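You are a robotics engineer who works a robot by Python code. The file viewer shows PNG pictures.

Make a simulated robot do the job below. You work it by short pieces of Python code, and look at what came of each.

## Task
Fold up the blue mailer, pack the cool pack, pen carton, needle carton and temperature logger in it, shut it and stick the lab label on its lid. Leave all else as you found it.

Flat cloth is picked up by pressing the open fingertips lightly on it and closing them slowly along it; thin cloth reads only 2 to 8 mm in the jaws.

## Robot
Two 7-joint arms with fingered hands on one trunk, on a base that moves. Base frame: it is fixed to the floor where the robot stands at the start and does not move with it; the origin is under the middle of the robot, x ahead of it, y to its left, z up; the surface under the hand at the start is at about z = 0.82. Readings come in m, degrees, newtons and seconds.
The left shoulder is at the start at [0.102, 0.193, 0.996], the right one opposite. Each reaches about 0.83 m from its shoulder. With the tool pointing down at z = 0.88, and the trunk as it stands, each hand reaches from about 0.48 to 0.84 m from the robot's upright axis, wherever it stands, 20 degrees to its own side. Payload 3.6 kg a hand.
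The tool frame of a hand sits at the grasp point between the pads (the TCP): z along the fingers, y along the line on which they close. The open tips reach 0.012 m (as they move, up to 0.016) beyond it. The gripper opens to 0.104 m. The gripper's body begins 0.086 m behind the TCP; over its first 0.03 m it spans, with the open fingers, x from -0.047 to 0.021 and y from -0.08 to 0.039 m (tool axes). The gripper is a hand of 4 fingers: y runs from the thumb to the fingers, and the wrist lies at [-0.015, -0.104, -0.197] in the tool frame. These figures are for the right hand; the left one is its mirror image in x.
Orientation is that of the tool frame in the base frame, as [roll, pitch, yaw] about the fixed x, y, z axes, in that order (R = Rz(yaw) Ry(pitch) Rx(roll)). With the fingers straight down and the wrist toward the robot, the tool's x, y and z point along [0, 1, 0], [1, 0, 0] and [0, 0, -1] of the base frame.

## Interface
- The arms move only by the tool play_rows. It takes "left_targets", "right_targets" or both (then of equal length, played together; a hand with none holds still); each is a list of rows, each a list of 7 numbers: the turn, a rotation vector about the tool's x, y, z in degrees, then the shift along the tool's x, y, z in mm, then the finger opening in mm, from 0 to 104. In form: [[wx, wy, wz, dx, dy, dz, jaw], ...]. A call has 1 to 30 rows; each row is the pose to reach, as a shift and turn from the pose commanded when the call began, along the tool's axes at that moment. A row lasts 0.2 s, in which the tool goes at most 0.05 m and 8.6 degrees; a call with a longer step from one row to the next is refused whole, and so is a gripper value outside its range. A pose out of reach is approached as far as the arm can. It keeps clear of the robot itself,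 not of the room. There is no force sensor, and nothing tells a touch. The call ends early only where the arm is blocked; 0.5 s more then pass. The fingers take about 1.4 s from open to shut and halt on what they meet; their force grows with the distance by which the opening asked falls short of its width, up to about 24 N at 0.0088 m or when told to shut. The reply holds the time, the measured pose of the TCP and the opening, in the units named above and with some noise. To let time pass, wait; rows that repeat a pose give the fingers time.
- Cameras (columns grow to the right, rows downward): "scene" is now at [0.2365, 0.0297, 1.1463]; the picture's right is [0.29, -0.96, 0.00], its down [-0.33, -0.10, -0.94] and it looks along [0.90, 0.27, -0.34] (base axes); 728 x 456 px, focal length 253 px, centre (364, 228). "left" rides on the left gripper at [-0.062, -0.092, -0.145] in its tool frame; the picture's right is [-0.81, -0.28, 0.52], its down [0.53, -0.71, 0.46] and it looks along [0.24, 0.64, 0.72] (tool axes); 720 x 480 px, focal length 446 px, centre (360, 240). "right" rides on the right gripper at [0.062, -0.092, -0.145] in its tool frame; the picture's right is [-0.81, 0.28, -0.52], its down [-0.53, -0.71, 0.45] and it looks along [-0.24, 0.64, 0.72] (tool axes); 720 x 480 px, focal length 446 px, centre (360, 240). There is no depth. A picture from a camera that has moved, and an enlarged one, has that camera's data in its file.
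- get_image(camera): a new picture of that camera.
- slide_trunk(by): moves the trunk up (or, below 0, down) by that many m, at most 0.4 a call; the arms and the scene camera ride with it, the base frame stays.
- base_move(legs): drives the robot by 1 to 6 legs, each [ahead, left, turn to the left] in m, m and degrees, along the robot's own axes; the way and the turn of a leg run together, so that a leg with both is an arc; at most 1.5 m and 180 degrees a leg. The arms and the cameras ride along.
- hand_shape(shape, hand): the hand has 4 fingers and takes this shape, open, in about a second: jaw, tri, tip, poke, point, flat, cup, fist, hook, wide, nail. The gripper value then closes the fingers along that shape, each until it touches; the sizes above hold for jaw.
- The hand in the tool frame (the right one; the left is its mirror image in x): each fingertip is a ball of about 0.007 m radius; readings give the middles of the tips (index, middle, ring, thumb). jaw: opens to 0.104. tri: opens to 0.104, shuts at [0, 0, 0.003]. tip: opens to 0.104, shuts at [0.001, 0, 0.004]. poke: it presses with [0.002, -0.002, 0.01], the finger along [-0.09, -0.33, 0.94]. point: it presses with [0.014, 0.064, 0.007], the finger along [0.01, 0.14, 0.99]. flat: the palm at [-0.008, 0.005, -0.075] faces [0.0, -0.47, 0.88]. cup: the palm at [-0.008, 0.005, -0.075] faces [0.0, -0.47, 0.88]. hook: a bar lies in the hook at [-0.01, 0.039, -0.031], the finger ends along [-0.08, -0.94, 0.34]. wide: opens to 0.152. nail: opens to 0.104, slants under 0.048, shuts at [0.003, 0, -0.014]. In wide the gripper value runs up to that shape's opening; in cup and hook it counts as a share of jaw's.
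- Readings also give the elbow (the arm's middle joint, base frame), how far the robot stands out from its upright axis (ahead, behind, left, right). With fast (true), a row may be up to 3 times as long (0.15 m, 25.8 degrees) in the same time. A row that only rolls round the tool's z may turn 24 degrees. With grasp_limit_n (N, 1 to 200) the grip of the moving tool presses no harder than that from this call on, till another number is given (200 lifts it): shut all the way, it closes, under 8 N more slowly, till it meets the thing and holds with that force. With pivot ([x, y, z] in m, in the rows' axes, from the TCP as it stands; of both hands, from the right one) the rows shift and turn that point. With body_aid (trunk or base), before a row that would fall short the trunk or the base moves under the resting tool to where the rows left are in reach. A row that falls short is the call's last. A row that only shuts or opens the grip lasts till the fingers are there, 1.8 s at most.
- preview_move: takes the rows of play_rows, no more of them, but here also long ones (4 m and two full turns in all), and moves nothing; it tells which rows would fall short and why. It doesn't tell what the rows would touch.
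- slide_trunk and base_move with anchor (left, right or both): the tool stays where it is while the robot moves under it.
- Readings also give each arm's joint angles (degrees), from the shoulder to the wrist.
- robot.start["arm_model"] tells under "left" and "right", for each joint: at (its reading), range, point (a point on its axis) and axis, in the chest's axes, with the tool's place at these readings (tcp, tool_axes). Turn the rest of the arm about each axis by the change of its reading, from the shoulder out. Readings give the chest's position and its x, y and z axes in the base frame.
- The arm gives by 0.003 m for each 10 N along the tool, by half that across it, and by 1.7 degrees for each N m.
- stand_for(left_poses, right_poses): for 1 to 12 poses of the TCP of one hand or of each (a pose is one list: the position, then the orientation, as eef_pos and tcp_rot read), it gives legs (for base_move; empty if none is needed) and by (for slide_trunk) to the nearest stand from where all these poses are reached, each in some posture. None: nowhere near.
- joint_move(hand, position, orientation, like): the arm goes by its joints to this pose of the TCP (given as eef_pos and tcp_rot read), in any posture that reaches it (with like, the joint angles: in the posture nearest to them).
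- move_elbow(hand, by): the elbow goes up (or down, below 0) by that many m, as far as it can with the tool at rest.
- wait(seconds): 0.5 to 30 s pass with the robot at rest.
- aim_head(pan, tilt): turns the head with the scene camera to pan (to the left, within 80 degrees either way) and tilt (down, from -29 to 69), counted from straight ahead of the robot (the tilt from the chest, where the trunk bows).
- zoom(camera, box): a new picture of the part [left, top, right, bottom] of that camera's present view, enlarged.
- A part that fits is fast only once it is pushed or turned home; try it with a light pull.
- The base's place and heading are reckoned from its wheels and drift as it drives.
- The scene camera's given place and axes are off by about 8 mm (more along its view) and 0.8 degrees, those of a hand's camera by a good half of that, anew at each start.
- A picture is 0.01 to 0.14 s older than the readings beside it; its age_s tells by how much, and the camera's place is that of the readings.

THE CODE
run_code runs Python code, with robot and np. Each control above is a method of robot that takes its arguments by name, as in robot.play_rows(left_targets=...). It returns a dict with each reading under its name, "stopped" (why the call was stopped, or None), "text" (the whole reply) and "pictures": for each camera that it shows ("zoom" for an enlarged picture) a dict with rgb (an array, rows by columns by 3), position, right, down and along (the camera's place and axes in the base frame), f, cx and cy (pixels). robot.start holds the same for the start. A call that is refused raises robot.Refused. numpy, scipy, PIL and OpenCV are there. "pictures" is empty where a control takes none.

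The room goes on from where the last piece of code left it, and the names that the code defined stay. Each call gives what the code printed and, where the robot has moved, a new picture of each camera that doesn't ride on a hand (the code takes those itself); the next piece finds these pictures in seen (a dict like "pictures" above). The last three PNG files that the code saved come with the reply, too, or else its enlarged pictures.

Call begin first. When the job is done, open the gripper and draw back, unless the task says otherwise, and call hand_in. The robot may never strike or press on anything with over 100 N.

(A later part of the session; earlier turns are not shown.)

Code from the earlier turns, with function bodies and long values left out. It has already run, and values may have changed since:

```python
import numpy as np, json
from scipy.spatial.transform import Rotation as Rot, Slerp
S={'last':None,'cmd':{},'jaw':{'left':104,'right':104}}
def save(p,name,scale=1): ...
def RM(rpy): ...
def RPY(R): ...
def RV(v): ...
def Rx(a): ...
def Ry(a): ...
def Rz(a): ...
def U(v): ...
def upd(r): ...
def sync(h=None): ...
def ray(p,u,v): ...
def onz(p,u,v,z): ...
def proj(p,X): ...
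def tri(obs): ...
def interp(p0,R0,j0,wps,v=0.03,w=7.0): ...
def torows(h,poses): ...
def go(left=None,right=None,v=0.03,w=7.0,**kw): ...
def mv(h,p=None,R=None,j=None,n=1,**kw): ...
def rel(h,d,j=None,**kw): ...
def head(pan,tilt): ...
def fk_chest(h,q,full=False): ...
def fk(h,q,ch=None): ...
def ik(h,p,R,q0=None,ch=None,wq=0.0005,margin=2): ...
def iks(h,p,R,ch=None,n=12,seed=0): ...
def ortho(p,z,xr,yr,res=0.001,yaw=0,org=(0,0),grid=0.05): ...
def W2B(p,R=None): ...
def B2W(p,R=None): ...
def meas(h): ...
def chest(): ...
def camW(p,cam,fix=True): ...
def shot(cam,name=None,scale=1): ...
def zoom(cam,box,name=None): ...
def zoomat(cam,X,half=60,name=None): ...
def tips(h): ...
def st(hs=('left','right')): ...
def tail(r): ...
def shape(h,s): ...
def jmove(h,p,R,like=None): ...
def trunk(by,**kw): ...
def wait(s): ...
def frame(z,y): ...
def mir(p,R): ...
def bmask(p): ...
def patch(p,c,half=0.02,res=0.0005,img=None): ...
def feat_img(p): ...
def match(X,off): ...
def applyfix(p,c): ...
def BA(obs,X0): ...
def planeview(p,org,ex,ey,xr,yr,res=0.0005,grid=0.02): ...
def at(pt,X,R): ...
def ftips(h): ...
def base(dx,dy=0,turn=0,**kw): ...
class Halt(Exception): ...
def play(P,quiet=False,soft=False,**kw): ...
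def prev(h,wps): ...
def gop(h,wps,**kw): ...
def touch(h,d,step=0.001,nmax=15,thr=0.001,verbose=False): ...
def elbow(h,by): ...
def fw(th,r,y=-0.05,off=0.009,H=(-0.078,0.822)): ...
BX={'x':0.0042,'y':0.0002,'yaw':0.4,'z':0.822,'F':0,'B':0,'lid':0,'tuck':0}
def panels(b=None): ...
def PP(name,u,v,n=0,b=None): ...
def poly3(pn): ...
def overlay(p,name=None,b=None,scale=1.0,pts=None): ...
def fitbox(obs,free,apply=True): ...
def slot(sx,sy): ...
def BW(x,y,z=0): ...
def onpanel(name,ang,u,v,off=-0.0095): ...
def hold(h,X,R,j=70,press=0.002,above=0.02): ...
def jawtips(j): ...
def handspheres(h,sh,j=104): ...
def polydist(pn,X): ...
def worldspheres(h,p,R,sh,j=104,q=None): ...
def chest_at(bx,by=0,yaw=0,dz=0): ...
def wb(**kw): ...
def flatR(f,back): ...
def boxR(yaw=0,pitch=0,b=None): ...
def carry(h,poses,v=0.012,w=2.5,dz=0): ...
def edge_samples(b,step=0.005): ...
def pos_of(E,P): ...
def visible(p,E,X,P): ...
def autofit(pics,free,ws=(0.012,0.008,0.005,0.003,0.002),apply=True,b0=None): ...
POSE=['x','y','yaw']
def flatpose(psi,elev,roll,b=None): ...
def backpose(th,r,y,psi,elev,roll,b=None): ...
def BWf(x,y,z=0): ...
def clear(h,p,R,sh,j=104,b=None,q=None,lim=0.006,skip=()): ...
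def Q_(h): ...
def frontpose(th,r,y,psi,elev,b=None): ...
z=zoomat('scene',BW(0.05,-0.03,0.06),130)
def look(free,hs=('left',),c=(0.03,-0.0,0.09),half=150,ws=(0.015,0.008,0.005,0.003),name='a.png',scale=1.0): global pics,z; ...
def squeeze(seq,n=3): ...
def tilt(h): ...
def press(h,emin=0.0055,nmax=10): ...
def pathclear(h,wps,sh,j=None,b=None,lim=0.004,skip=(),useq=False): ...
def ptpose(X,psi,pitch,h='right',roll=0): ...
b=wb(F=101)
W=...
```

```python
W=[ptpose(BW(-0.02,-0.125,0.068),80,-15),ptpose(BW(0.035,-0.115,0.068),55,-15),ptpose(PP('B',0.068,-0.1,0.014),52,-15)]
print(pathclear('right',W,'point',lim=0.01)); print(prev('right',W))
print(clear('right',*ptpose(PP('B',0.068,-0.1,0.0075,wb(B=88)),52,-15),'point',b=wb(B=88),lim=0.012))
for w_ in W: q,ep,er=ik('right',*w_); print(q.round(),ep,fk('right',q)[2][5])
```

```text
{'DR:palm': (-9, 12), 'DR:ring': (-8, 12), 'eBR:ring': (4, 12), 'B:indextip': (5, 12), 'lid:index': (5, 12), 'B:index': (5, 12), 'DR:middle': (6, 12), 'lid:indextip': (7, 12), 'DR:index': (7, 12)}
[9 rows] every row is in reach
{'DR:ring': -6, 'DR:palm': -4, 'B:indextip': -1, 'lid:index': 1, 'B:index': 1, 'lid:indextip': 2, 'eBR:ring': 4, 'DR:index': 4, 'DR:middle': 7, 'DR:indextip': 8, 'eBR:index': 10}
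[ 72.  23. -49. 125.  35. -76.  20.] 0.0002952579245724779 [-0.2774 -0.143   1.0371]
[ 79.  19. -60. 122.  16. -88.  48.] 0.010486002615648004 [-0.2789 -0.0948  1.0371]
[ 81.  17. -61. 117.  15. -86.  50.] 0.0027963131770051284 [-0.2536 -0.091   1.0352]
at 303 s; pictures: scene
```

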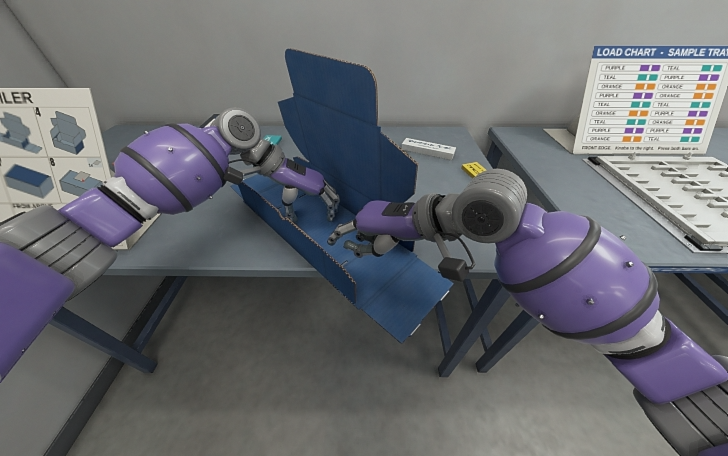

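```python
W=[ptpose(BW(-0.02,-0.125,0.072),80,-15),ptpose(BW(0.035,-0.11,0.072),45,-15),ptpose(PP('B',0.07,-0.1,0.014),36,-15)]
c=pathclear('right',W,'point',lim=0.008); print(c)
assert min(v[0] for v in c.values())>=2
gop('right',W,v=0.02)
go(right=[ptpose(PP('B',0.07,-0.1,0.0075,wb(B=87.5)),36,-15)],v=0.003); wait(0.5)
go(right=[ptpose(BW(0.035,-0.11,0.072),45,-15)],v=0.006)
go(right=[ptpose(BW(-0.02,-0.125,0.072),80,-15),ptpose(BW(-0.02,-0.22,0.10),90,-15)],v=0.02)
BX['B']=89; look(POSE+['F','B','lid'],hs=('left','right'),c=(0,0,0.08),half=130); st()
```

```text
{'B:indextip': (5, 12), 'lid:index': (7, 12), 'lid:indextip': (7, 12), 'B:index': (7, 12)}
fit {'x': -0.0211, 'y': 0.0801, 'yaw': -44.3, 'F': 93.1, 'B': 87.0, 'lid': -1.1} sd [0.1 0.1 0.  0.1 0.  0.1] n 1573 med 0.28
left [-0.0066  0.0979  0.8345] z [ 0. -0. -1.] y [ 0.13 -0.99  0.01] gap 0.0673 jaw q [ 88  48 -48  78  94 -74 -51] elb [-0.26  0.34  1.  ] err [-1.3 -2.   6.5] 0.4deg
right [-0.2193 -0.1164  0.9066] z [ 0.19  0.19 -0.96] y [0.68 0.69 0.27] gap 0.096 point q [ 73  44 -42 135  61 -67  11] elb [-0.48 -0.44  0.94] err [1.1 0.2 1. ] 0.5deg
at 312 s; pictures: scene, a.png
```

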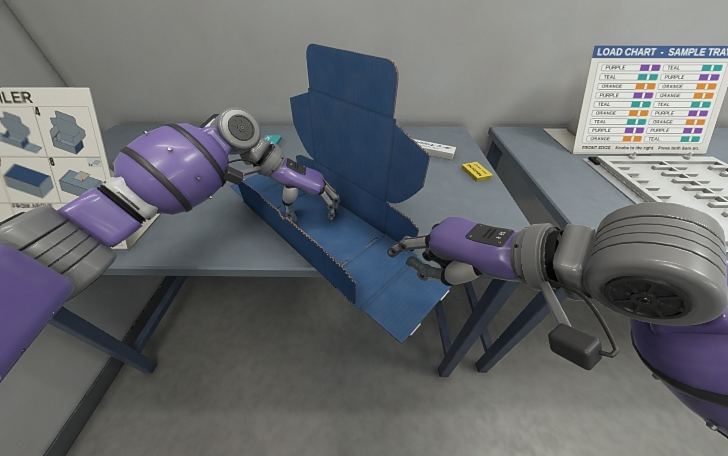

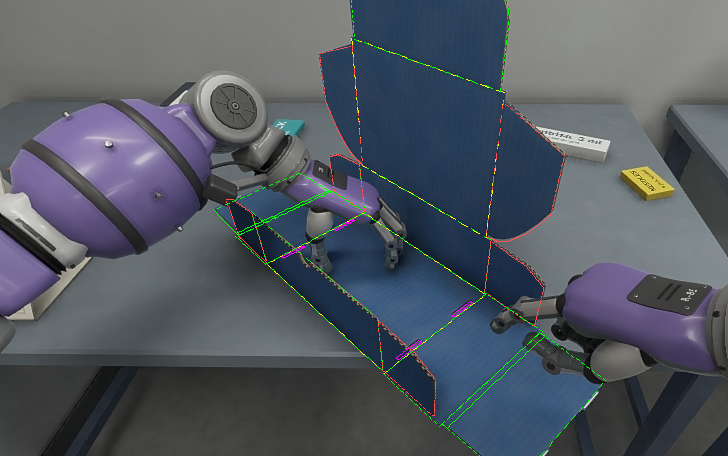

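```python
def earpose(name,phi,psi,pitch=-20,r=0.055,hgt=0.045,h='right',off=0.0095,b=None):
    b=dict(b or BX); b[name]=phi
    g={'eFR':1,'eFL':-1,'eBR':-1,'eBL':1}[name]
    return ptpose(PP(name,r,-g*hgt,-off,b),psi,pitch,h),b
seqF=[(-8,84),(15,86),(35,88),(55,90),(75,92),(95,95),(115,100),(135,105)]
q=Q_('right')
for phi,psi in seqF:
    (p_,R_),b=earpose('eFR',phi,psi); q,ep,er=ik('right',p_,R_,q)
    print(phi,q.round(),round(ep,1),clear('right',p_,R_,'point',b=b,lim=0.008))
```

```text
-8 [ 58.  29. -53. 140.  25. -70.  22.] 0.0 {'eFR:index': -2, 'eFR:indextip': 0}
15 [ 60.  33. -50. 137.  32. -65.  18.] 0.0 {'eFR:indextip': 0, 'eFR:index': 1}
35 [ 62.  34. -50. 132.  39. -61.  13.] 0.0 {'eFR:indextip': 0, 'eFR:index': 3}
55 [ 65.  34. -50. 127.  45. -58.   8.] 0.0 {'eFR:indextip': 0, 'eFR:index': 4}
75 [ 68.  32. -50. 122.  49. -57.   4.] 0.0 {'eFR:indextip': 0, 'eFR:index': 5}
95 [ 72.  30. -51. 116.  54. -55.  -2.] 0.0 {'eFR:indextip': 0, 'eFR:index': 5}
115 [ 75.  26. -52. 109.  61. -55. -10.] 0.0 {'eFR:indextip': 0, 'eFR:index': 5}
135 [ 78.  23. -53. 102.  67. -55. -18.] 0.0 {'eFR:indextip': 0, 'eFR:index': 4}
at 312 s; pictures: none, as the robot has not moved
```

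```python
p0=earpose('eFR',-14,78)[0]
W=[ptpose(BW(-0.03,-0.2,0.125),88,-20),(p0[0]+[0,0,0.07],p0[1]),p0]
c=pathclear('right',W,'point',lim=0.008); print(c); print(prev('right',W))
gop('right',W,v=0.02)
gop('right',[earpose('eFR',phi,psi)[0] for phi,psi in ((0,80),(15,84),(35,88),(55,90),(75,92),(95,95),(115,100),(134,105))],v=0.006,w=3)
BX['eFR']=130; look(['eFR','F'],hs=('left','right'),c=(0,-0.08,0.05),half=80,name=None); overlay(pics[1],'b.png')
go(right=[earpose('eFR',phi,psi)[0] for phi,psi in ((115,100),(95,95),(75,92),(65,92))],v=0.006,w=3); wait(0.5)
BX['eFR']=92; look(POSE+['eFR','F'],hs=('left','right'),c=(0,-0.08,0.05),half=80)
```

```text
{}
[8 rows] right hand would fall short: row 4, 5, 6, 7 (row 4: joint 4 at its end (1 is at the shoulder); short by 0.006 m and 1.0 degrees; another posture of the arm reaches the last pose; with body_aid the robot looks for a place from which the rows are in reach)
Traceback (most recent call last):
  File "code75", line 4, in <module>
    gop('right',W,v=0.02)
    ~~~^^^^^^^^^^^^^^^^^^
Halt: preview: [8 rows] right hand would fall short: row 4, 5, 6, 7 (row 4: joint 4 at its end (1 is at the shoulder); short by 0.006 m and 1.0 degrees; another posture of the arm reaches the last pose; with body_aid the robot looks for a place from which the rows are in reach)
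at 312 s; pictures: scene
```

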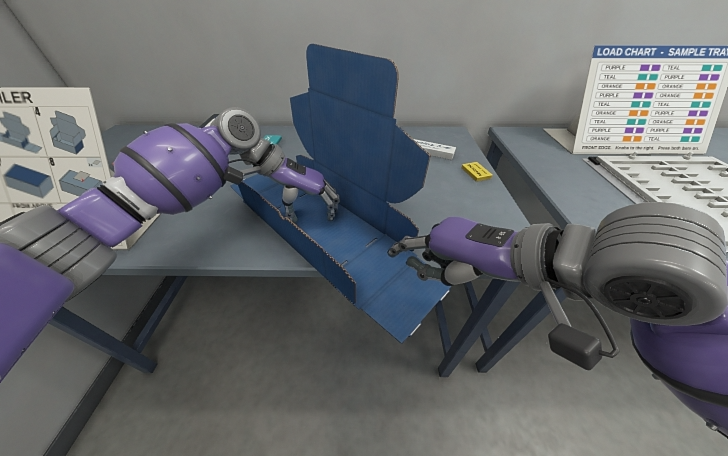

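```python
def rehold(h,X,R,j=66):
    go(**{h:[(X+[0,0,0.016],R,j)]},v=0.01); press(h,0.0062)
rel('left',[0,0,0.018]); base(-0.04,0.005,0,anchor='left')
look(POSE+['F','B'],hs=('left',),c=(0,0,0.06),half=110,name=None)
rehold('left',BW(-0.003,0.025),boxR(-38))
p0=earpose('eFR',-14,80)[0]
W=[ptpose(BW(-0.03,-0.2,0.125),88,-20),(p0[0]+[0,0,0.07],p0[1]),p0]
c=pathclear('right',W,'point',lim=0.008); print(c); 
gop('right',W,v=0.02)
gop('right',[earpose('eFR',phi,psi)[0] for phi,psi in ((0,80),(15,84),(35,88),(55,90),(75,92),(95,95),(115,100),(134,105))],v=0.006,w=3)
BX['eFR']=130; look(['eFR','F'],hs=('left','right'),c=(0,-0.08,0.05),half=80,name=None); overlay(pics[1],'b.png')
go(right=[earpose('eFR',phi,psi)[0] for phi,psi in ((115,100),(95,95),(75,92),(65,92))],v=0.006,w=3); wait(0.5)
BX['eFR']=92; look(POSE+['eFR','F'],hs=('left','right'),c=(0,-0.08,0.05),half=80)
```

```text
base at [-0.6644  0.0196] -13.8  None
fit {'x': -0.0208, 'y': 0.0804, 'yaw': -44.4, 'F': 92.8, 'B': 86.9} sd [0.1 0.1 0.  0.1 0.1] n 1004 med 0.18
left [-0.0057  0.1009  0.8348] z [ 0.01 -0.01 -1.  ] y [ 0.13 -0.99  0.01] gap 0.0655 jaw q [ 94  40 -48  63  92 -77 -57] elb [-0.27  0.31  1.  ] err [-0.2  0.5  6.8] 0.6deg
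  tips z [0.8313 0.8308 0.8356 0.8314]
{}
fit {'eFR': 129.0, 'F': 99.8} sd [0.3 0.2] n 377 med 0.75
fit {'x': -0.0216, 'y': 0.0864, 'yaw': -44.0, 'eFR': 89.5, 'F': 113.9} sd [0.2 0.2 0.1 0.8 0.2] n 372 med 0.71
at 332 s; pictures: scene, b.png, a.png
```

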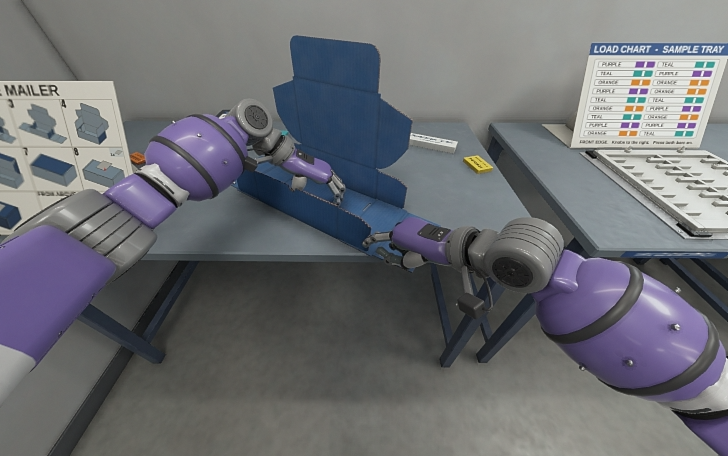

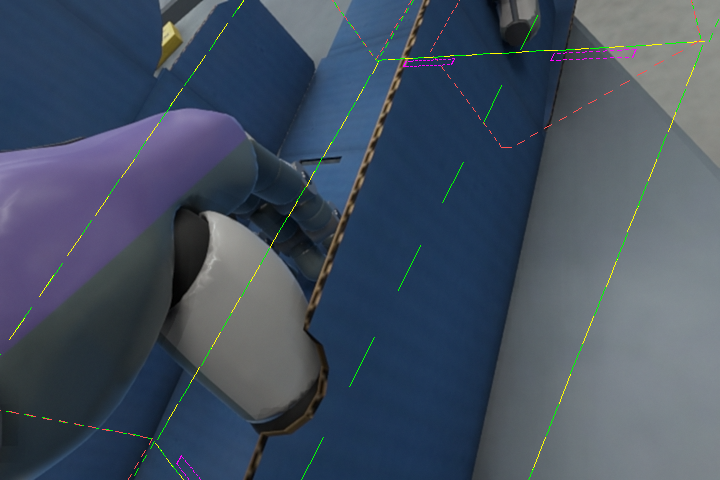

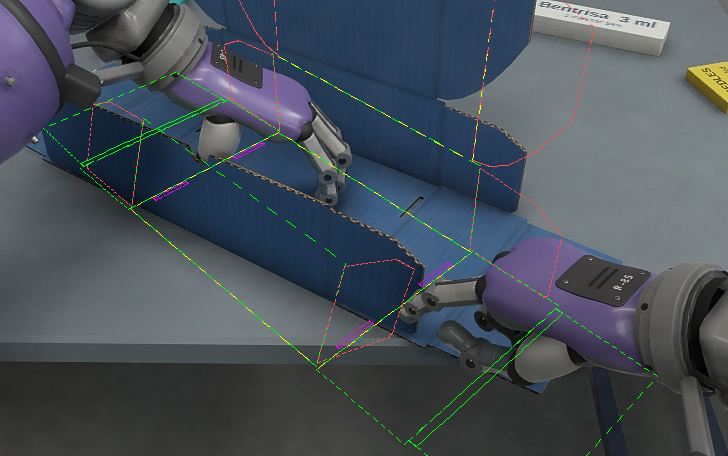

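```python
BX.update(eFR=0,F=93,yaw=-28,x=0.0,y=0.07)
fitbox([(z,slot(1,-1),(412,207)),(z,('lid',0,-0.114),(438,98)),(z,('eBR',0.078,0.003),(516,212)),(z,('eFR',0.078,-0.064),(424,268)),(z,('IR',0.0805,-0.076),(540,392)),(pics[1],slot(1,-1),(320,160))],POSE+['eFR'])
look(POSE+['F','B','eFR','lid'],hs=('left','right'),c=(0,0,0.06),half=110,ws=(0.008,0.005,0.003),scale=1.5)
def tobox(X): return (np.asarray(X)-[BX['x'],BX['y'],0.822])@Rz(BX['yaw'])
st(); print(tobox(tips('left')),ftips('left')); print(tobox(tips('right'))[0])
```

```text
{'x': 0.0349, 'y': 0.1112, 'yaw': -32.4, 'eFR': 5.3} res [2.  2.5 2.9 0.6 3.2 5.5]
fit {'x': 0.0336, 'y': 0.1114, 'yaw': -32.5, 'F': 97.4, 'B': 87.3, 'eFR': 0.3, 'lid': -1.0} sd [0.1 0.1 0.  0.1 0.1 0.3 0.1] n 1309 med 0.35
left [-0.0041  0.1009  0.8336] z [ 0.01 -0.01 -1.  ] y [ 0.14 -0.99  0.01] gap 0.0641 jaw q [ 94  40 -48  63  92 -77 -57] elb [-0.27  0.31  1.  ] err [1.4 0.5 5.6] 0.7deg
right [-0.1774 -0.0627  0.8372] z [ 0.23  0.25 -0.94] y [0.63 0.69 0.35] gap 0.096 point q [ 76  36 -56 114  56 -49   2] elb [-0.48 -0.39  0.92] err [ 0.4 -0.4  0.3] 0.2deg
[[-0.0059 -0.0613  0.0075]
 [ 0.0078 -0.0515  0.0081]
 [ 0.0217 -0.0425  0.0125]
 [-0.0515  0.0039  0.0081]] [[-0.0053  0.0376  0.0044]
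 [ 0.0114  0.039   0.0039]
 [ 0.0279  0.0412 -0.0003]
 [ 0.002  -0.0416  0.0032]]
[-0.0883 -0.2003  0.0372]
at 332 s; pictures: a.png
```

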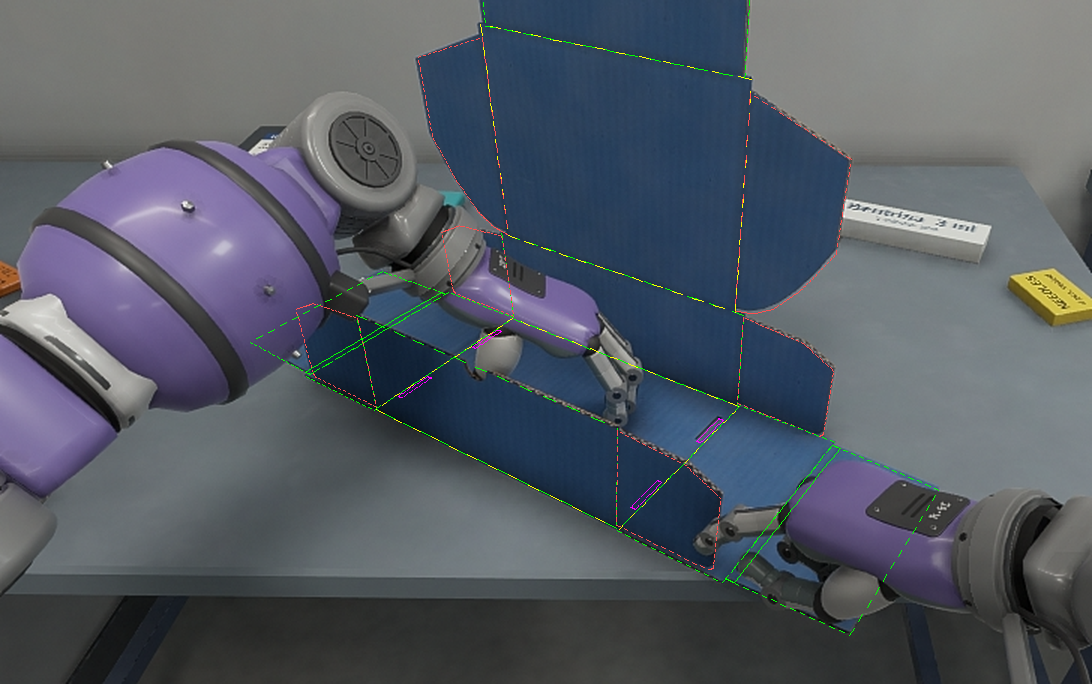

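```python
zoomat('scene',BW(-0.082,-0.165,0.01),22,'a.png')
zoomat('right',BW(-0.082,-0.16,0.005),50,'b.png')
zoomat('scene',BW(0.082,-0.165,0.01),22,'c.png')
```

```text
at 332 s; pictures: a.png, b.png, c.png
```

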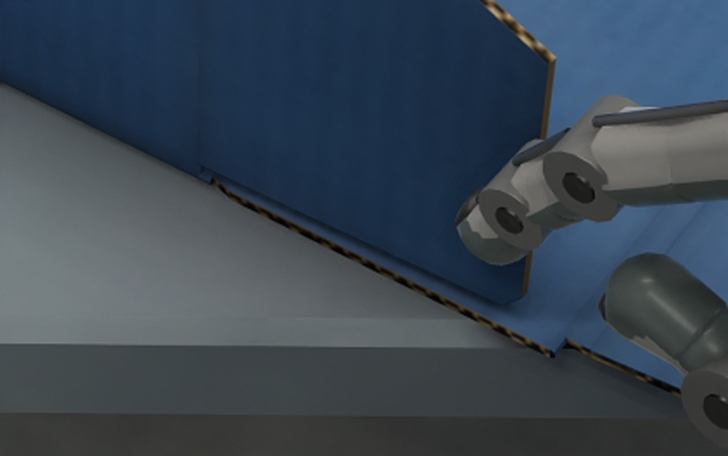

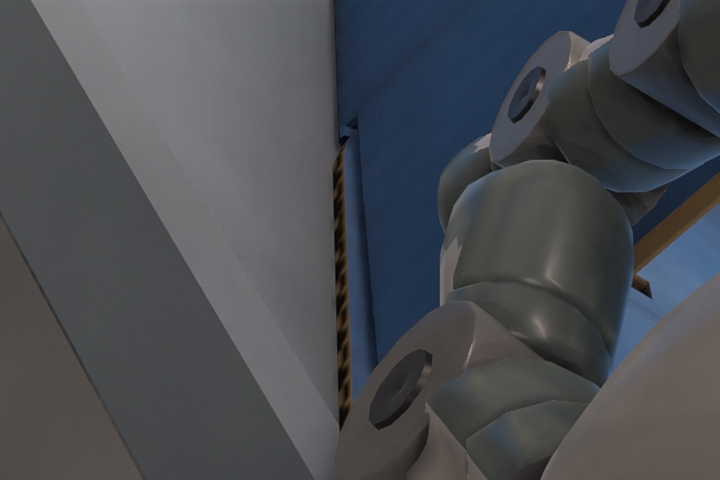

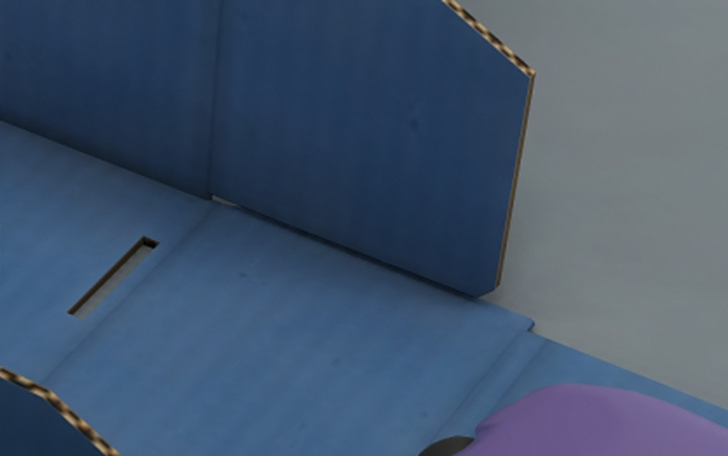

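```python
rel('right',Rz(BX['yaw'])@[-0.02,-0.02,0.0],v=0.01)
f0=ftips('left')
for i in range(5):
    rel('left',[0,0,-0.002]); p_,R_=meas('left')
    print(S['cmd']['left'][0][2].round(4),p_[2],'tilt',np.degrees(Rot.from_matrix(S['cmd']['left'][1].T@R_).as_rotvec()).round(2),'tips z',tips('left')[:,2],'df',((ftips('left')-f0)*1000).round(1)[:,1:].ravel(),S['last']['left_finger_gap'],S['last']['chest position'])
zoomat('left',tips('left').mean(0),130,'a.png')
```

```text
0.826 0.8336 tilt [-0.5   0.4  -0.19] tips z [0.8295 0.8301 0.8345 0.8298] df [0.  0.  0.  0.  0.  0.  0.7 0.2] 0.0641 [-0.1639, 0.0382, 1.1156]
0.824 0.8341 tilt [-0.5   0.5  -0.19] tips z [0.83   0.8306 0.835  0.8303] df [0.  0.  0.  0.  0.  0.  0.7 0.2] 0.0641 [-0.1643, 0.0381, 1.1157]
0.822 0.834 tilt [-0.5   0.5  -0.19] tips z [0.8299 0.8306 0.8349 0.832 ] df [ 0.   0.  -0.9 -0.1  0.   0.   0.1 -1.6] 0.0636 [-0.1648, 0.0394, 1.1167]
0.82 0.8339 tilt [-0.6   0.7  -0.18] tips z [0.8298 0.8306 0.835  0.8319] df [ 0.   0.  -0.9 -0.1  0.   0.   0.1 -1.6] 0.0632 [-0.165, 0.0394, 1.1167]
0.818 0.8339 tilt [-0.6   0.7  -0.18] tips z [0.8298 0.8306 0.835  0.832 ] df [ 0.   0.  -0.9 -0.1  0.   0.  -1.4 -1.7] 0.0631 [-0.1653, 0.0391, 1.1167]
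at 335 s; pictures: scene, a.png
```

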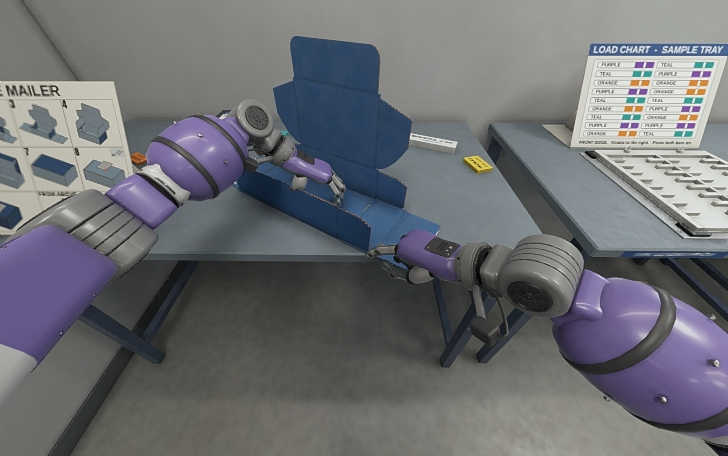

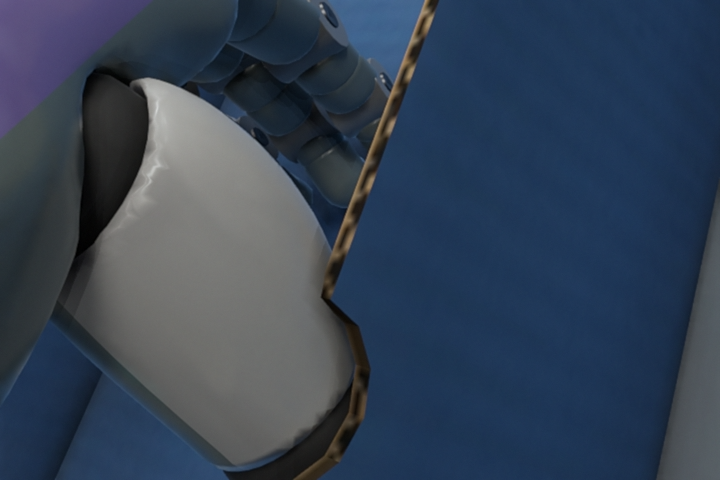

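```python
def rehold(h,X,R,j=66,depth=0.014):
    X=np.array([X[0],X[1],0.834])
    go(**{h:[(X+[0,0,0.008],R,j)]},v=0.012); go(**{h:[(X-[0,0,depth],R,j)]},v=0.005); st(h)
def lift(h,z=0.856):
    p_=S['cmd'][h][0].copy(); p_[2]=z; mv(h,p_,v=0.012)
rel('right',Rz(BX['yaw'])@[-0.01,-0.07,0.08],v=0.02)
lift('left')
go(left=[(BW(-0.003,0.01,0.03),boxR(-45),76)],v=0.01)
rehold('left',BW(-0.003,0.01),boxR(-45),76,depth=0.009)
carry('left',[(0.0,0.065,-34)],v=0.006,w=1.5); st('left')
look(POSE+['F','B'],hs=('left','right'),c=(0,0,0.06),half=110,ws=(0.025,0.015,0.008,0.005,0.003))
```

```text
left [0.0358 0.1212 0.8338] z [ 0.01 -0.01 -1.  ] y [ 0.22 -0.98  0.01] gap 0.0735 jaw q [ 99  35 -47  46  89 -78 -63] elb [-0.26  0.28  1.01] err [-0.7 -0.3  8.8] 0.6deg
left [0.0069 0.0767 0.8332] z [ 0.01 -0.01 -1.  ] y [ 0.2  -0.98  0.01] gap 0.0762 jaw q [ 94  38 -49  62  88 -74 -52] elb [-0.26  0.3   1.  ] err [3.8 1.7 8.2] 1.1deg
fit {'x': -0.0009, 'y': 0.0608, 'yaw': -32.4, 'F': 97.8, 'B': 92.8} sd [0.1 0.1 0.  0.1 0.1] n 966 med 0.47
at 344 s; pictures: scene, a.png
```

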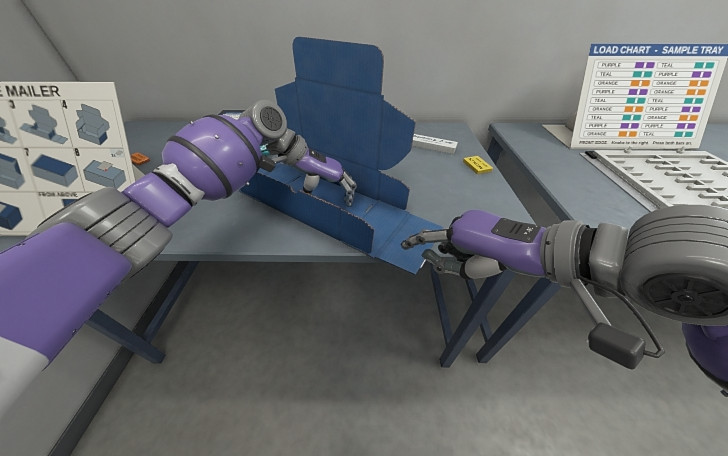

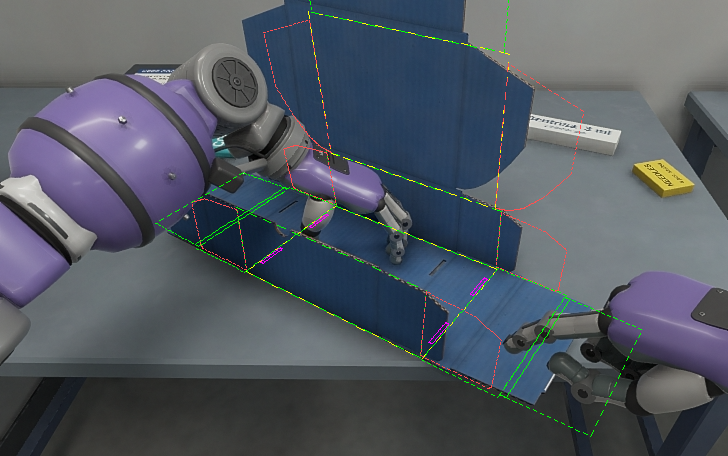

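```python
BX.update(x=0.033,y=0.111,yaw=-32.5,B=87,F=97)
look(POSE+['F','B'],hs=('left','right'),c=(0,0,0.06),half=110,ws=(0.012,0.008,0.005,0.003))
print(tobox(tips('left')),ftips('left'))
zoomat('right',tips('left').mean(0),60,'b.png')
```

```text
fit {'x': 0.0297, 'y': 0.1069, 'yaw': -32.3, 'F': 97.2, 'B': 87.0} sd [0.1 0.1 0.  0.1 0. ] n 1548 med 0.39
[[ 0.0244 -0.0732  0.0071]
 [ 0.0341 -0.061   0.0093]
 [ 0.0488 -0.0506  0.012 ]
 [-0.0347  0.0001  0.0076]] [[-0.0047  0.0446  0.0046]
 [ 0.0107  0.0425  0.0026]
 [ 0.0286  0.0452  0.0001]
 [ 0.0033 -0.0492  0.003 ]]
at 344 s; pictures: a.png, b.png
```

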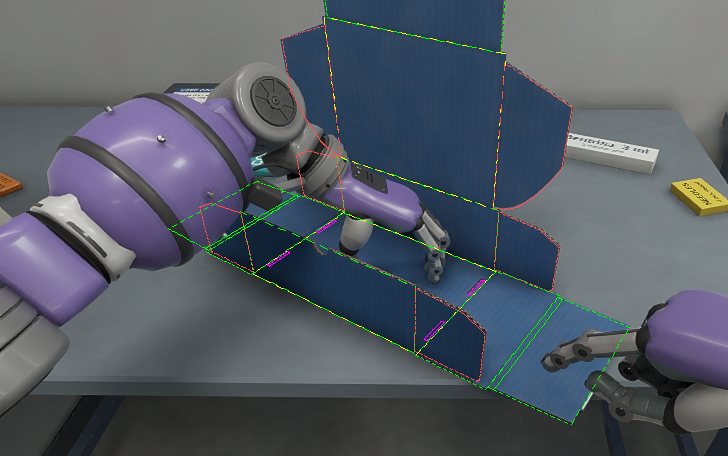

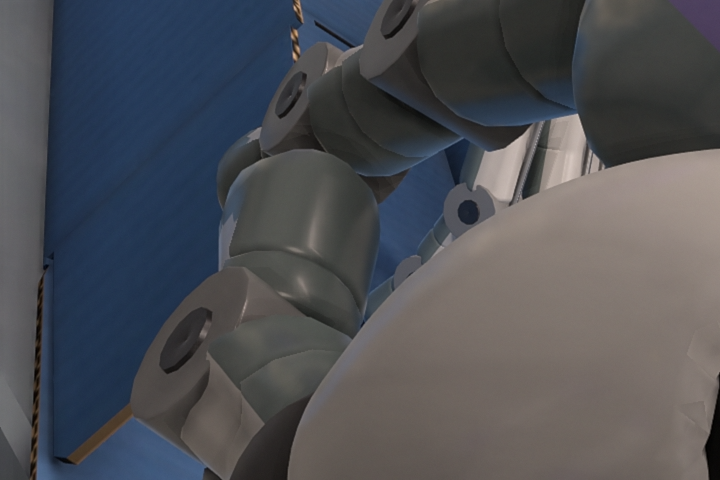

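```python
lift('left'); go(left=[(BW(-0.003,0.0,0.03),boxR(-50),76)],v=0.01)
rehold('left',BW(-0.003,0.0),boxR(-50),76,depth=0.015)
BX['F']=95
p0=earpose('eFR',-14,80,r=0.06)[0]
W=[(p0[0]+[0,0,0.07],p0[1]),p0]
c=pathclear('right',W,'point',lim=0.008); print(c); 
gop('right',W,v=0.02)
gop('right',[earpose('eFR',phi,psi,r=0.06)[0] for phi,psi in ((0,80),(15,82),(30,84),(45,86))],v=0.005,w=3); st()
BX['eFR']=40; look(POSE+['eFR','F'],hs=('left','right'),c=(0,-0.08,0.05),half=70); print(ftips('right')[0])
```

```text
left [0.0281 0.1062 0.8335] z [ 0.01 -0.01 -1.  ] y [ 0.14 -0.99  0.01] gap 0.074 jaw q [ 99  34 -47  46  90 -79 -67] elb [-0.25  0.28  1.02] err [ 0.9 -2.4 14.5] 0.9deg
{}
left [0.0294 0.1083 0.8347] z [ 0.02 -0.01 -1.  ] y [ 0.14 -0.99  0.02] gap 0.0771 jaw q [ 99  34 -47  46  90 -79 -67] elb [-0.25  0.28  1.02] err [ 2.2 -0.2 15.7] 1.4deg
right [-0.1267 -0.069   0.8456] z [ 0.21  0.29 -0.93] y [0.53 0.77 0.36] gap 0.0 point q [ 84  31 -58  97  77 -47 -21] elb [-0.44 -0.38  0.94] err [-6.3  1.7  3.5] 1.7deg
fit {'x': 0.0329, 'y': 0.1026, 'yaw': -30.2, 'eFR': 15.4, 'F': 113.7} sd [0.1 0.1 0.  1.7 0.2] n 1161 med 0.48
[ 0.0158  0.062  -0.0003]
at 354 s; pictures: scene, a.png
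```

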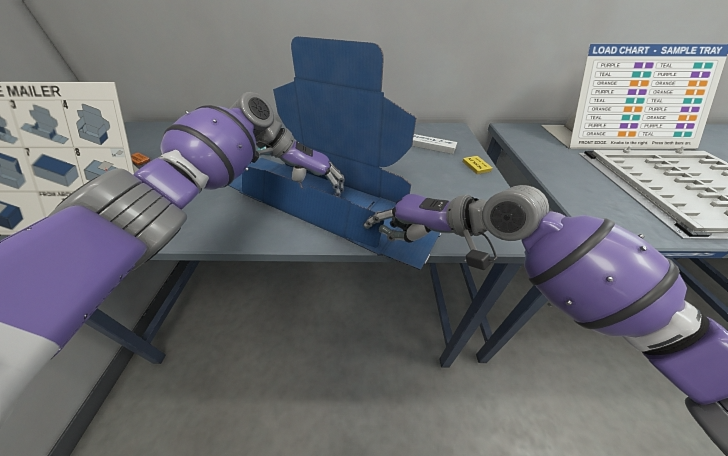

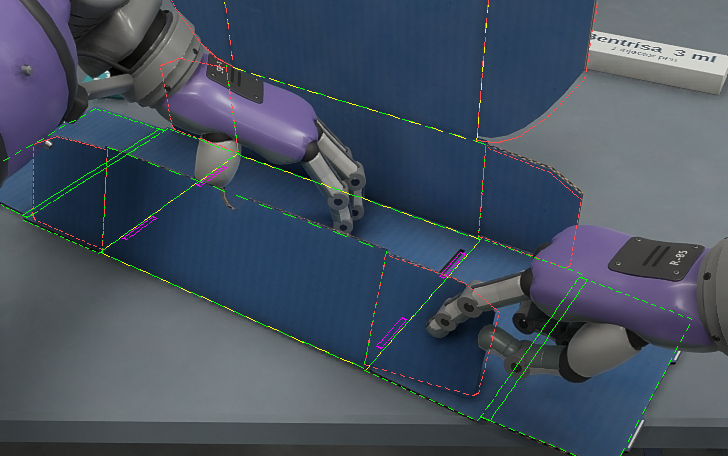

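```python
go(right=[earpose('eFR',phi,psi,r=0.06,b=wb(F=93))[0] for phi,psi in ((20,82),(0,80),(-20,80))],v=0.006,w=3)
lift('left'); BX.update(F=102,eFR=5)
look(POSE+['eFR','F','B'],hs=('left','right'),c=(0,-0.05,0.05),half=90,name=None,ws=(0.012,0.008,0.005,0.003))
R=boxR(-28)
go(left=[(BW(-0.012,-0.03,0.03),R,60)],v=0.01)
rehold('left',BW(-0.012,-0.03),R,60,depth=0.012)
X=BW(-0.036,-0.03); X[2]=0.82; go(left=[(X,R,60)],v=0.004); st('left')
BX['F']=90; look(POSE+['eFR','F'],hs=('left','right'),c=(0,-0.05,0.05),half=80); print(tobox(tips('left')))
```

```text
fit {'x': 0.0315, 'y': 0.103, 'yaw': -30.4, 'eFR': -1.4, 'F': 100.9, 'B': 87.2} sd [0.1 0.1 0.  0.5 0.1 0.1] n 1242 med 0.24
left [0.007  0.0819 0.8344] z [ 0.01 -0.01 -1.  ] y [ 0.53 -0.85  0.01] gap 0.06 jaw q [ 91  43 -50  75  78 -65 -24] elb [-0.28  0.33  0.99] err [ 1.1 -1.3 12.4] 0.7deg
left [-0.0105  0.0927  0.8349] z [ 0.01  0.   -1.  ] y [ 0.52 -0.85  0.01] gap 0.057 jaw q [ 89  47 -50  81  79 -64 -22] elb [-0.3   0.35  1.  ] err [ 4.3 -2.7 14.9] 0.7deg
fit {'x': 0.0263, 'y': 0.1052, 'yaw': -29.9, 'eFR': -3.0, 'F': 92.5} sd [0.1 0.1 0.  0.3 0.1] n 1166 med 0.28
[[ 0.0043 -0.0522  0.0085]
 [ 0.0102 -0.0359  0.009 ]
 [ 0.0208 -0.0222  0.0135]
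 [-0.0535 -0.0126  0.0101]]
at 364 s; pictures: scene, a.png
```

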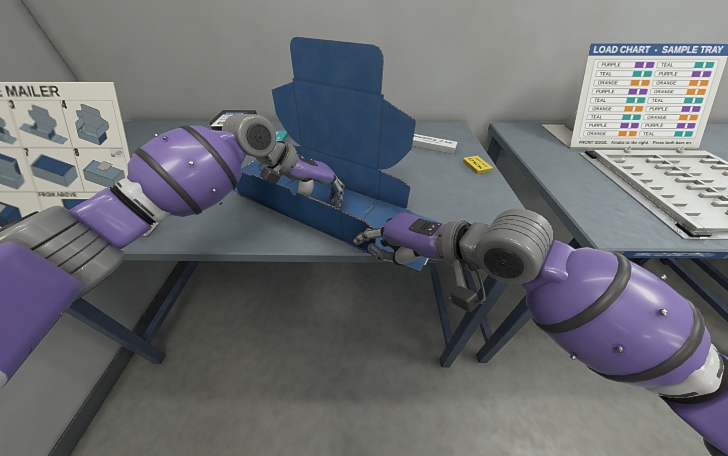

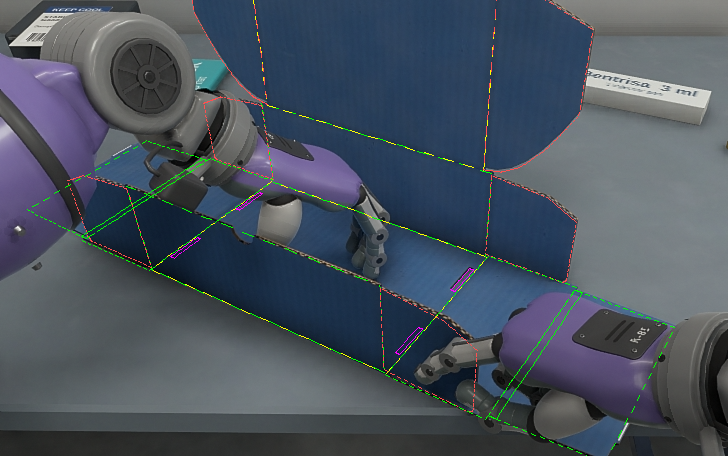

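```python
rel('left',Rz(BX['yaw'])@[-0.005,0,0],v=0.003)
BX['F']=89; look(POSE+['F'],hs=('left','right'),c=(0,-0.05,0.05),half=80,name=None,ws=(0.006,0.004,0.002)); BX['eFR']=0
kw=dict(r=0.062,hgt=0.033)
print(clear('right',*earpose('eFR',0,80,**kw)[0],'point',lim=0.015))
gop('right',[earpose('eFR',phi,psi,**kw)[0] for phi,psi in ((-14,80),(0,80),(15,82),(30,84),(45,86))],v=0.005,w=3); st()
BX['eFR']=40; look(POSE+['eFR','F'],hs=('left','right'),c=(0,-0.08,0.05),half=70); print(ftips('right')[0])
```

```text
fit {'x': 0.0227, 'y': 0.1065, 'yaw': -30.1, 'F': 87.7} sd [0.1 0.1 0.  0.1] n 1139 med 0.33
{'eFR:index': -2, 'eFR:indextip': 0}
left [-0.0172  0.0983  0.8338] z [ 0.  0. -1.] y [ 0.53 -0.85  0.  ] gap 0.0596 jaw q [ 88  48 -50  83  79 -64 -21] elb [-0.3   0.35  0.99] err [ 1.9  0.4 13.8] 0.4deg
right [-0.1248 -0.0756  0.8351] z [ 0.19  0.29 -0.94] y [0.52 0.78 0.34] gap 0.0961 point q [ 85  31 -59  95  80 -47 -25] elb [-0.44 -0.38  0.95] err [-0.5  0.5  0.3] 0.2deg
fit {'x': 0.023, 'y': 0.1073, 'yaw': -29.8, 'eFR': 41.6, 'F': 87.6} sd [0.1 0.1 0.  0.3 0.1] n 1138 med 0.27
[0.0145 0.0615 0.0001]
at 369 s; pictures: scene, a.png
```

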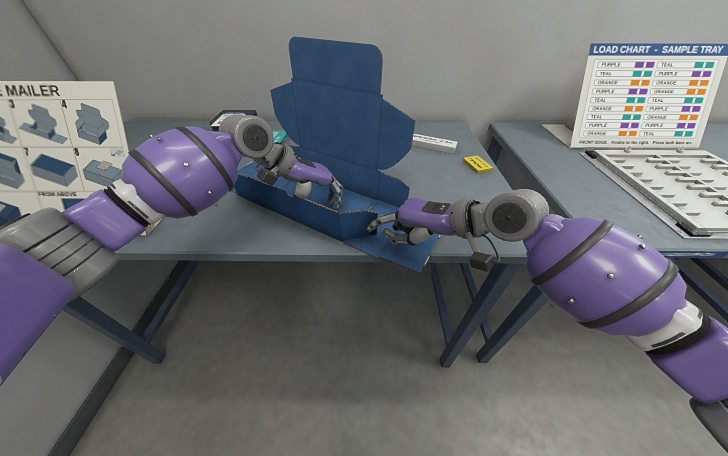

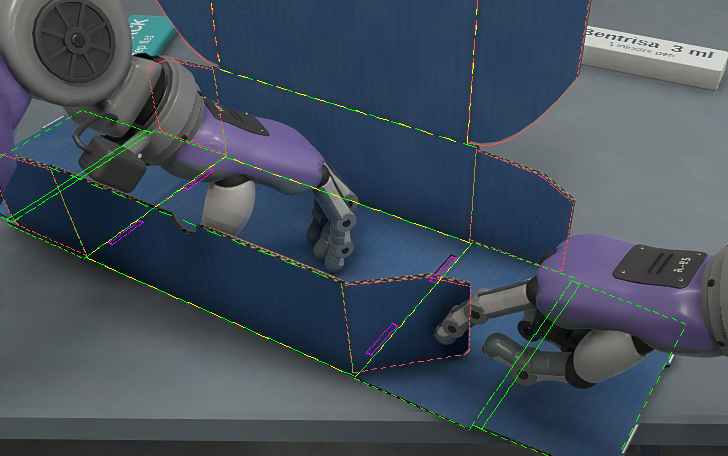

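```python
gop('right',[earpose('eFR',phi,psi,**kw)[0] for phi,psi in ((60,88),(75,90),(95,93),(115,97),(133,100))],v=0.005,w=3); st('right')
BX['eFR']=130; look(['eFR','F'],hs=('left','right'),c=(0,-0.08,0.05),half=70,name='b.png')
go(right=[earpose('eFR',phi,psi,**kw)[0] for phi,psi in ((115,97),(95,93),(75,90),(62,88))],v=0.006,w=3); wait(0.5)
BX['eFR']=92; look(POSE+['eFR','F'],hs=('left','right'),c=(0,-0.08,0.05),half=70)
```

```text
right [-0.0531 -0.0131  0.8378] z [ 0.12  0.32 -0.94] y [0.32 0.88 0.34] gap 0.0961 point q [ 94   8 -56  58  95 -58 -56] elb [-0.36 -0.28  0.97] err [ 0.2 -0.8  2.3] 0.1deg
fit {'eFR': 134.7, 'F': 88.3} sd [0.2 0.1] n 965 med 0.30
fit {'x': 0.0233, 'y': 0.1072, 'yaw': -29.9, 'eFR': 89.2, 'F': 88.6} sd [0.1 0.1 0.  0.2 0.1] n 1140 med 0.41
at 378 s; pictures: scene, b.png, a.png
```

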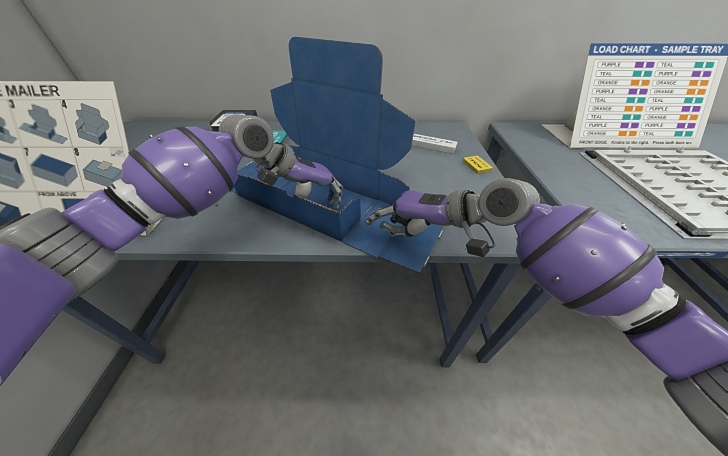

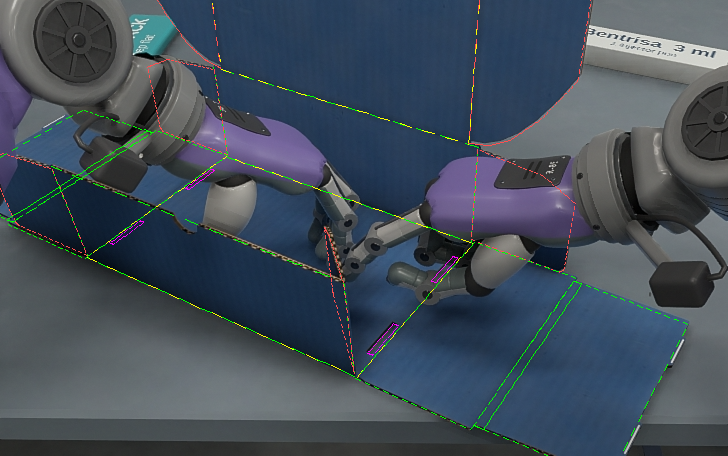

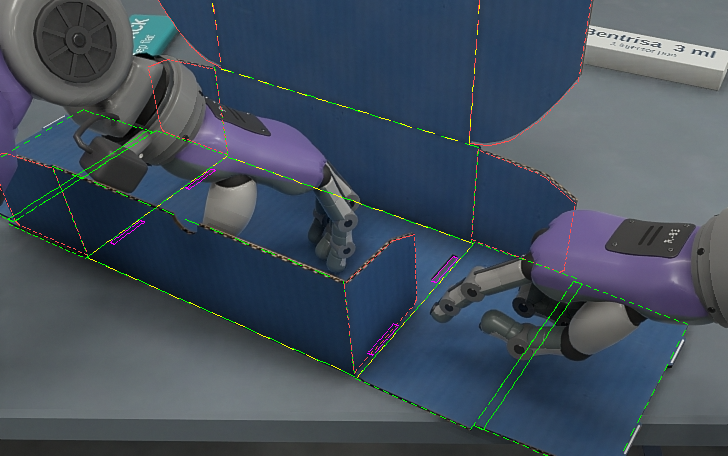

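```python
gop('right',[ptpose(BW(-0.03,-0.24,0.06),88,-20),ptpose(BW(-0.05,-0.36,0.16),88,-20)],v=0.025)
lift('left'); go(left=[(BW(0.0,0.0,0.03),boxR(-25),60)],v=0.01)
base(0.065,0.0,12,anchor='left'); st(); head(2,45)
look(POSE+['eFR','F','B','lid'],hs=('left','right'),c=(0,-0.05,0.05),half=90,name=None,ws=(0.008,0.005,0.003))
R=boxR(-25)
print(clear('left',BW(0.02,0.0,0.012),R,'jaw',60,lim=0.01,skip=('base','table')))
q=Q_('right')
seqB=[(-14,108),(0,106),(15,104),(30,102),(45,100),(60,97),(75,94),(95,90),(115,86),(133,82)]
for phi,psi in seqB:
    (p_,R_),b=earpose('eBR',phi,psi,**kw); q,ep,er=ik('right',p_,R_,q)
    print(phi,q.round(),round(ep,1),clear('right',p_,R_,'point',b=b,lim=0.008))
```

```text
base at [-0.6002  0.0109] -1.700000000000001  None
left [0.0267 0.1061 0.8502] z [-0. -0. -1.] y [ 0.57 -0.82  0.  ] gap 0.0589 jaw q [ 94  35 -54  81  75 -68 -18] elb [-0.26  0.35  0.99] err [0. 0. 0.] 0.0deg
right [-0.1066 -0.1496  0.9602] z [ 0.11  0.32 -0.94] y [0.32 0.88 0.34] gap 0.0961 point q [ 85  61 -42 109 110 -61 -36] elb [-0.39 -0.45  1.02] err [0. 0. 0.] 0.0deg
head [1.9, 44.9] 
fit {'x': 0.022, 'y': 0.107, 'yaw': -30.1, 'eFR': 89.4, 'F': 92.8, 'B': 86.8, 'lid': -0.6} sd [0.1 0.1 0.  0.1 0.1 0.  0. ] n 1478 med 0.34
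{'B:ring': -3, 'B:middle': 3, 'B:ringtip': 6, 'lid:ring': 10}
-14 [ 92.  32. -47.  52. 110. -75. -77.] 0.0 {'eBR:index': -1, 'eBR:indextip': 0}
0 [ 88.  37. -47.  63. 109. -71. -71.] 0.0 {'eBR:index': 0, 'eBR:indextip': 0}
15 [ 85.  40. -47.  72. 108. -66. -65.] 0.0 {'eBR:indextip': 0, 'eBR:index': 2}
30 [ 82.  43. -47.  80. 106. -62. -59.] 0.0 {'eBR:indextip': 0, 'eBR:index': 3}
45 [ 81.  44. -48.  86. 103. -58. -53.] 0.0 {'eBR:indextip': 0, 'eBR:index': 4}
60 [ 80.  45. -49.  92.  99. -53. -46.] 0.0 {'eBR:indextip': 0, 'eBR:index': 5}
75 [ 79.  45. -50.  96.  93. -49. -38.] 0.0 {'eBR:indextip': 0, 'eBR:index': 5}
95 [ 79.  43. -52.  99.  84. -46. -27.] 0.0 {'eBR:indextip': 0, 'eBR:index': 6}
115 [ 80.  41. -53. 100.  74. -45. -17.] 0.0 {'eBR:indextip': 0, 'eBR:index': 5}
133 [ 80.  38. -53.  99.  66. -45.  -9.] 0.0 {'eBR:indextip': 0, 'DR:palm': 3, 'eBR:index': 5, 'DR:ring': 5}
at 386 s; pictures: scene, 619_zoom.png
```

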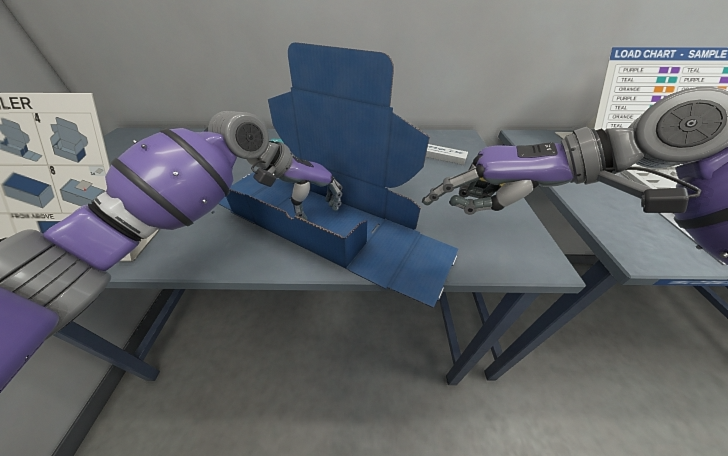

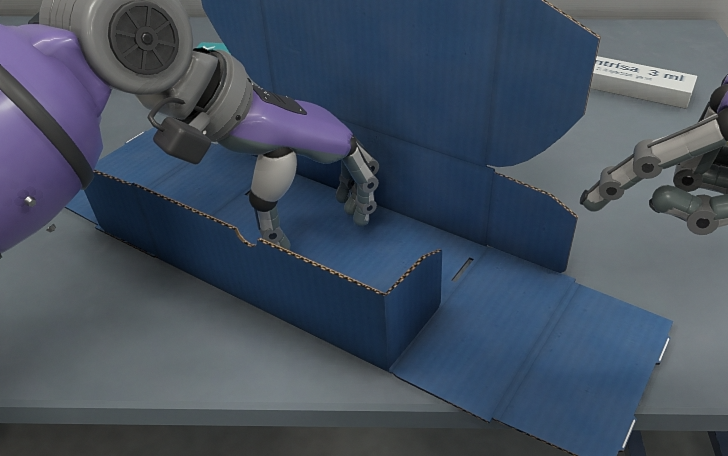

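```python
go(left=[(BW(0.019,0.003,0.03),R,60)],v=0.006)
rehold('left',BW(0.019,0.003),R,60,depth=0.014)
look(POSE+['B'],hs=('left',),c=(0,-0.05,0.05),half=90,name=None,ws=(0.006,0.003))
p0=earpose('eBR',-18,108,**kw)[0]; Q=Rz(BX['yaw'])
W=[(p0[0]+Q@[0.0,-0.07,0.05],p0[1]),(p0[0]+Q@[0,-0.04,0],p0[1]),p0]
c=pathclear('right',W,'point',lim=0.008); print(c); 
gop('right',W,v=0.02)
gop('right',[earpose('eBR',phi,psi,**kw)[0] for phi,psi in seqB[1:5]],v=0.005,w=3); st()
BX['eBR']=42; look(POSE+['eBR','B'],hs=('left','right'),c=(0.03,-0.1,0.05),half=70)
```

```text
left [0.0401 0.0991 0.8338] z [ 0.   -0.01 -1.  ] y [ 0.57 -0.82  0.01] gap 0.0609 jaw q [ 94  32 -54  75  74 -66 -22] elb [-0.25  0.34  0.99] err [ 0.2 -0.9 13.8] 0.4deg
fit {'x': 0.0222, 'y': 0.1069, 'yaw': -30.0, 'B': 85.4} sd [0.1 0.1 0.  0.1] n 860 med 0.25
{}
left [0.0407 0.0991 0.8348] z [ 0.01  0.   -1.  ] y [ 0.57 -0.82  0.  ] gap 0.0614 jaw q [ 94  32 -54  75  74 -66 -21] elb [-0.26  0.33  0.99] err [ 0.8 -1.  14.8] 0.4deg
right [-0.0327 -0.1264  0.8362] z [ 0.12  0.32 -0.94] y [0.32 0.88 0.34] gap 0.0961 point q [ 81  44 -48  86 104 -58 -54] elb [-0.34 -0.39  0.96] err [-3.1 -0.6 -0. ] 0.2deg
fit {'x': 0.022, 'y': 0.1067, 'yaw': -30.1, 'eBR': 47.4, 'B': 85.1} sd [0.1 0.1 0.  0.2 0.1] n 1108 med 0.32
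at 396 s; pictures: scene, a.png
```

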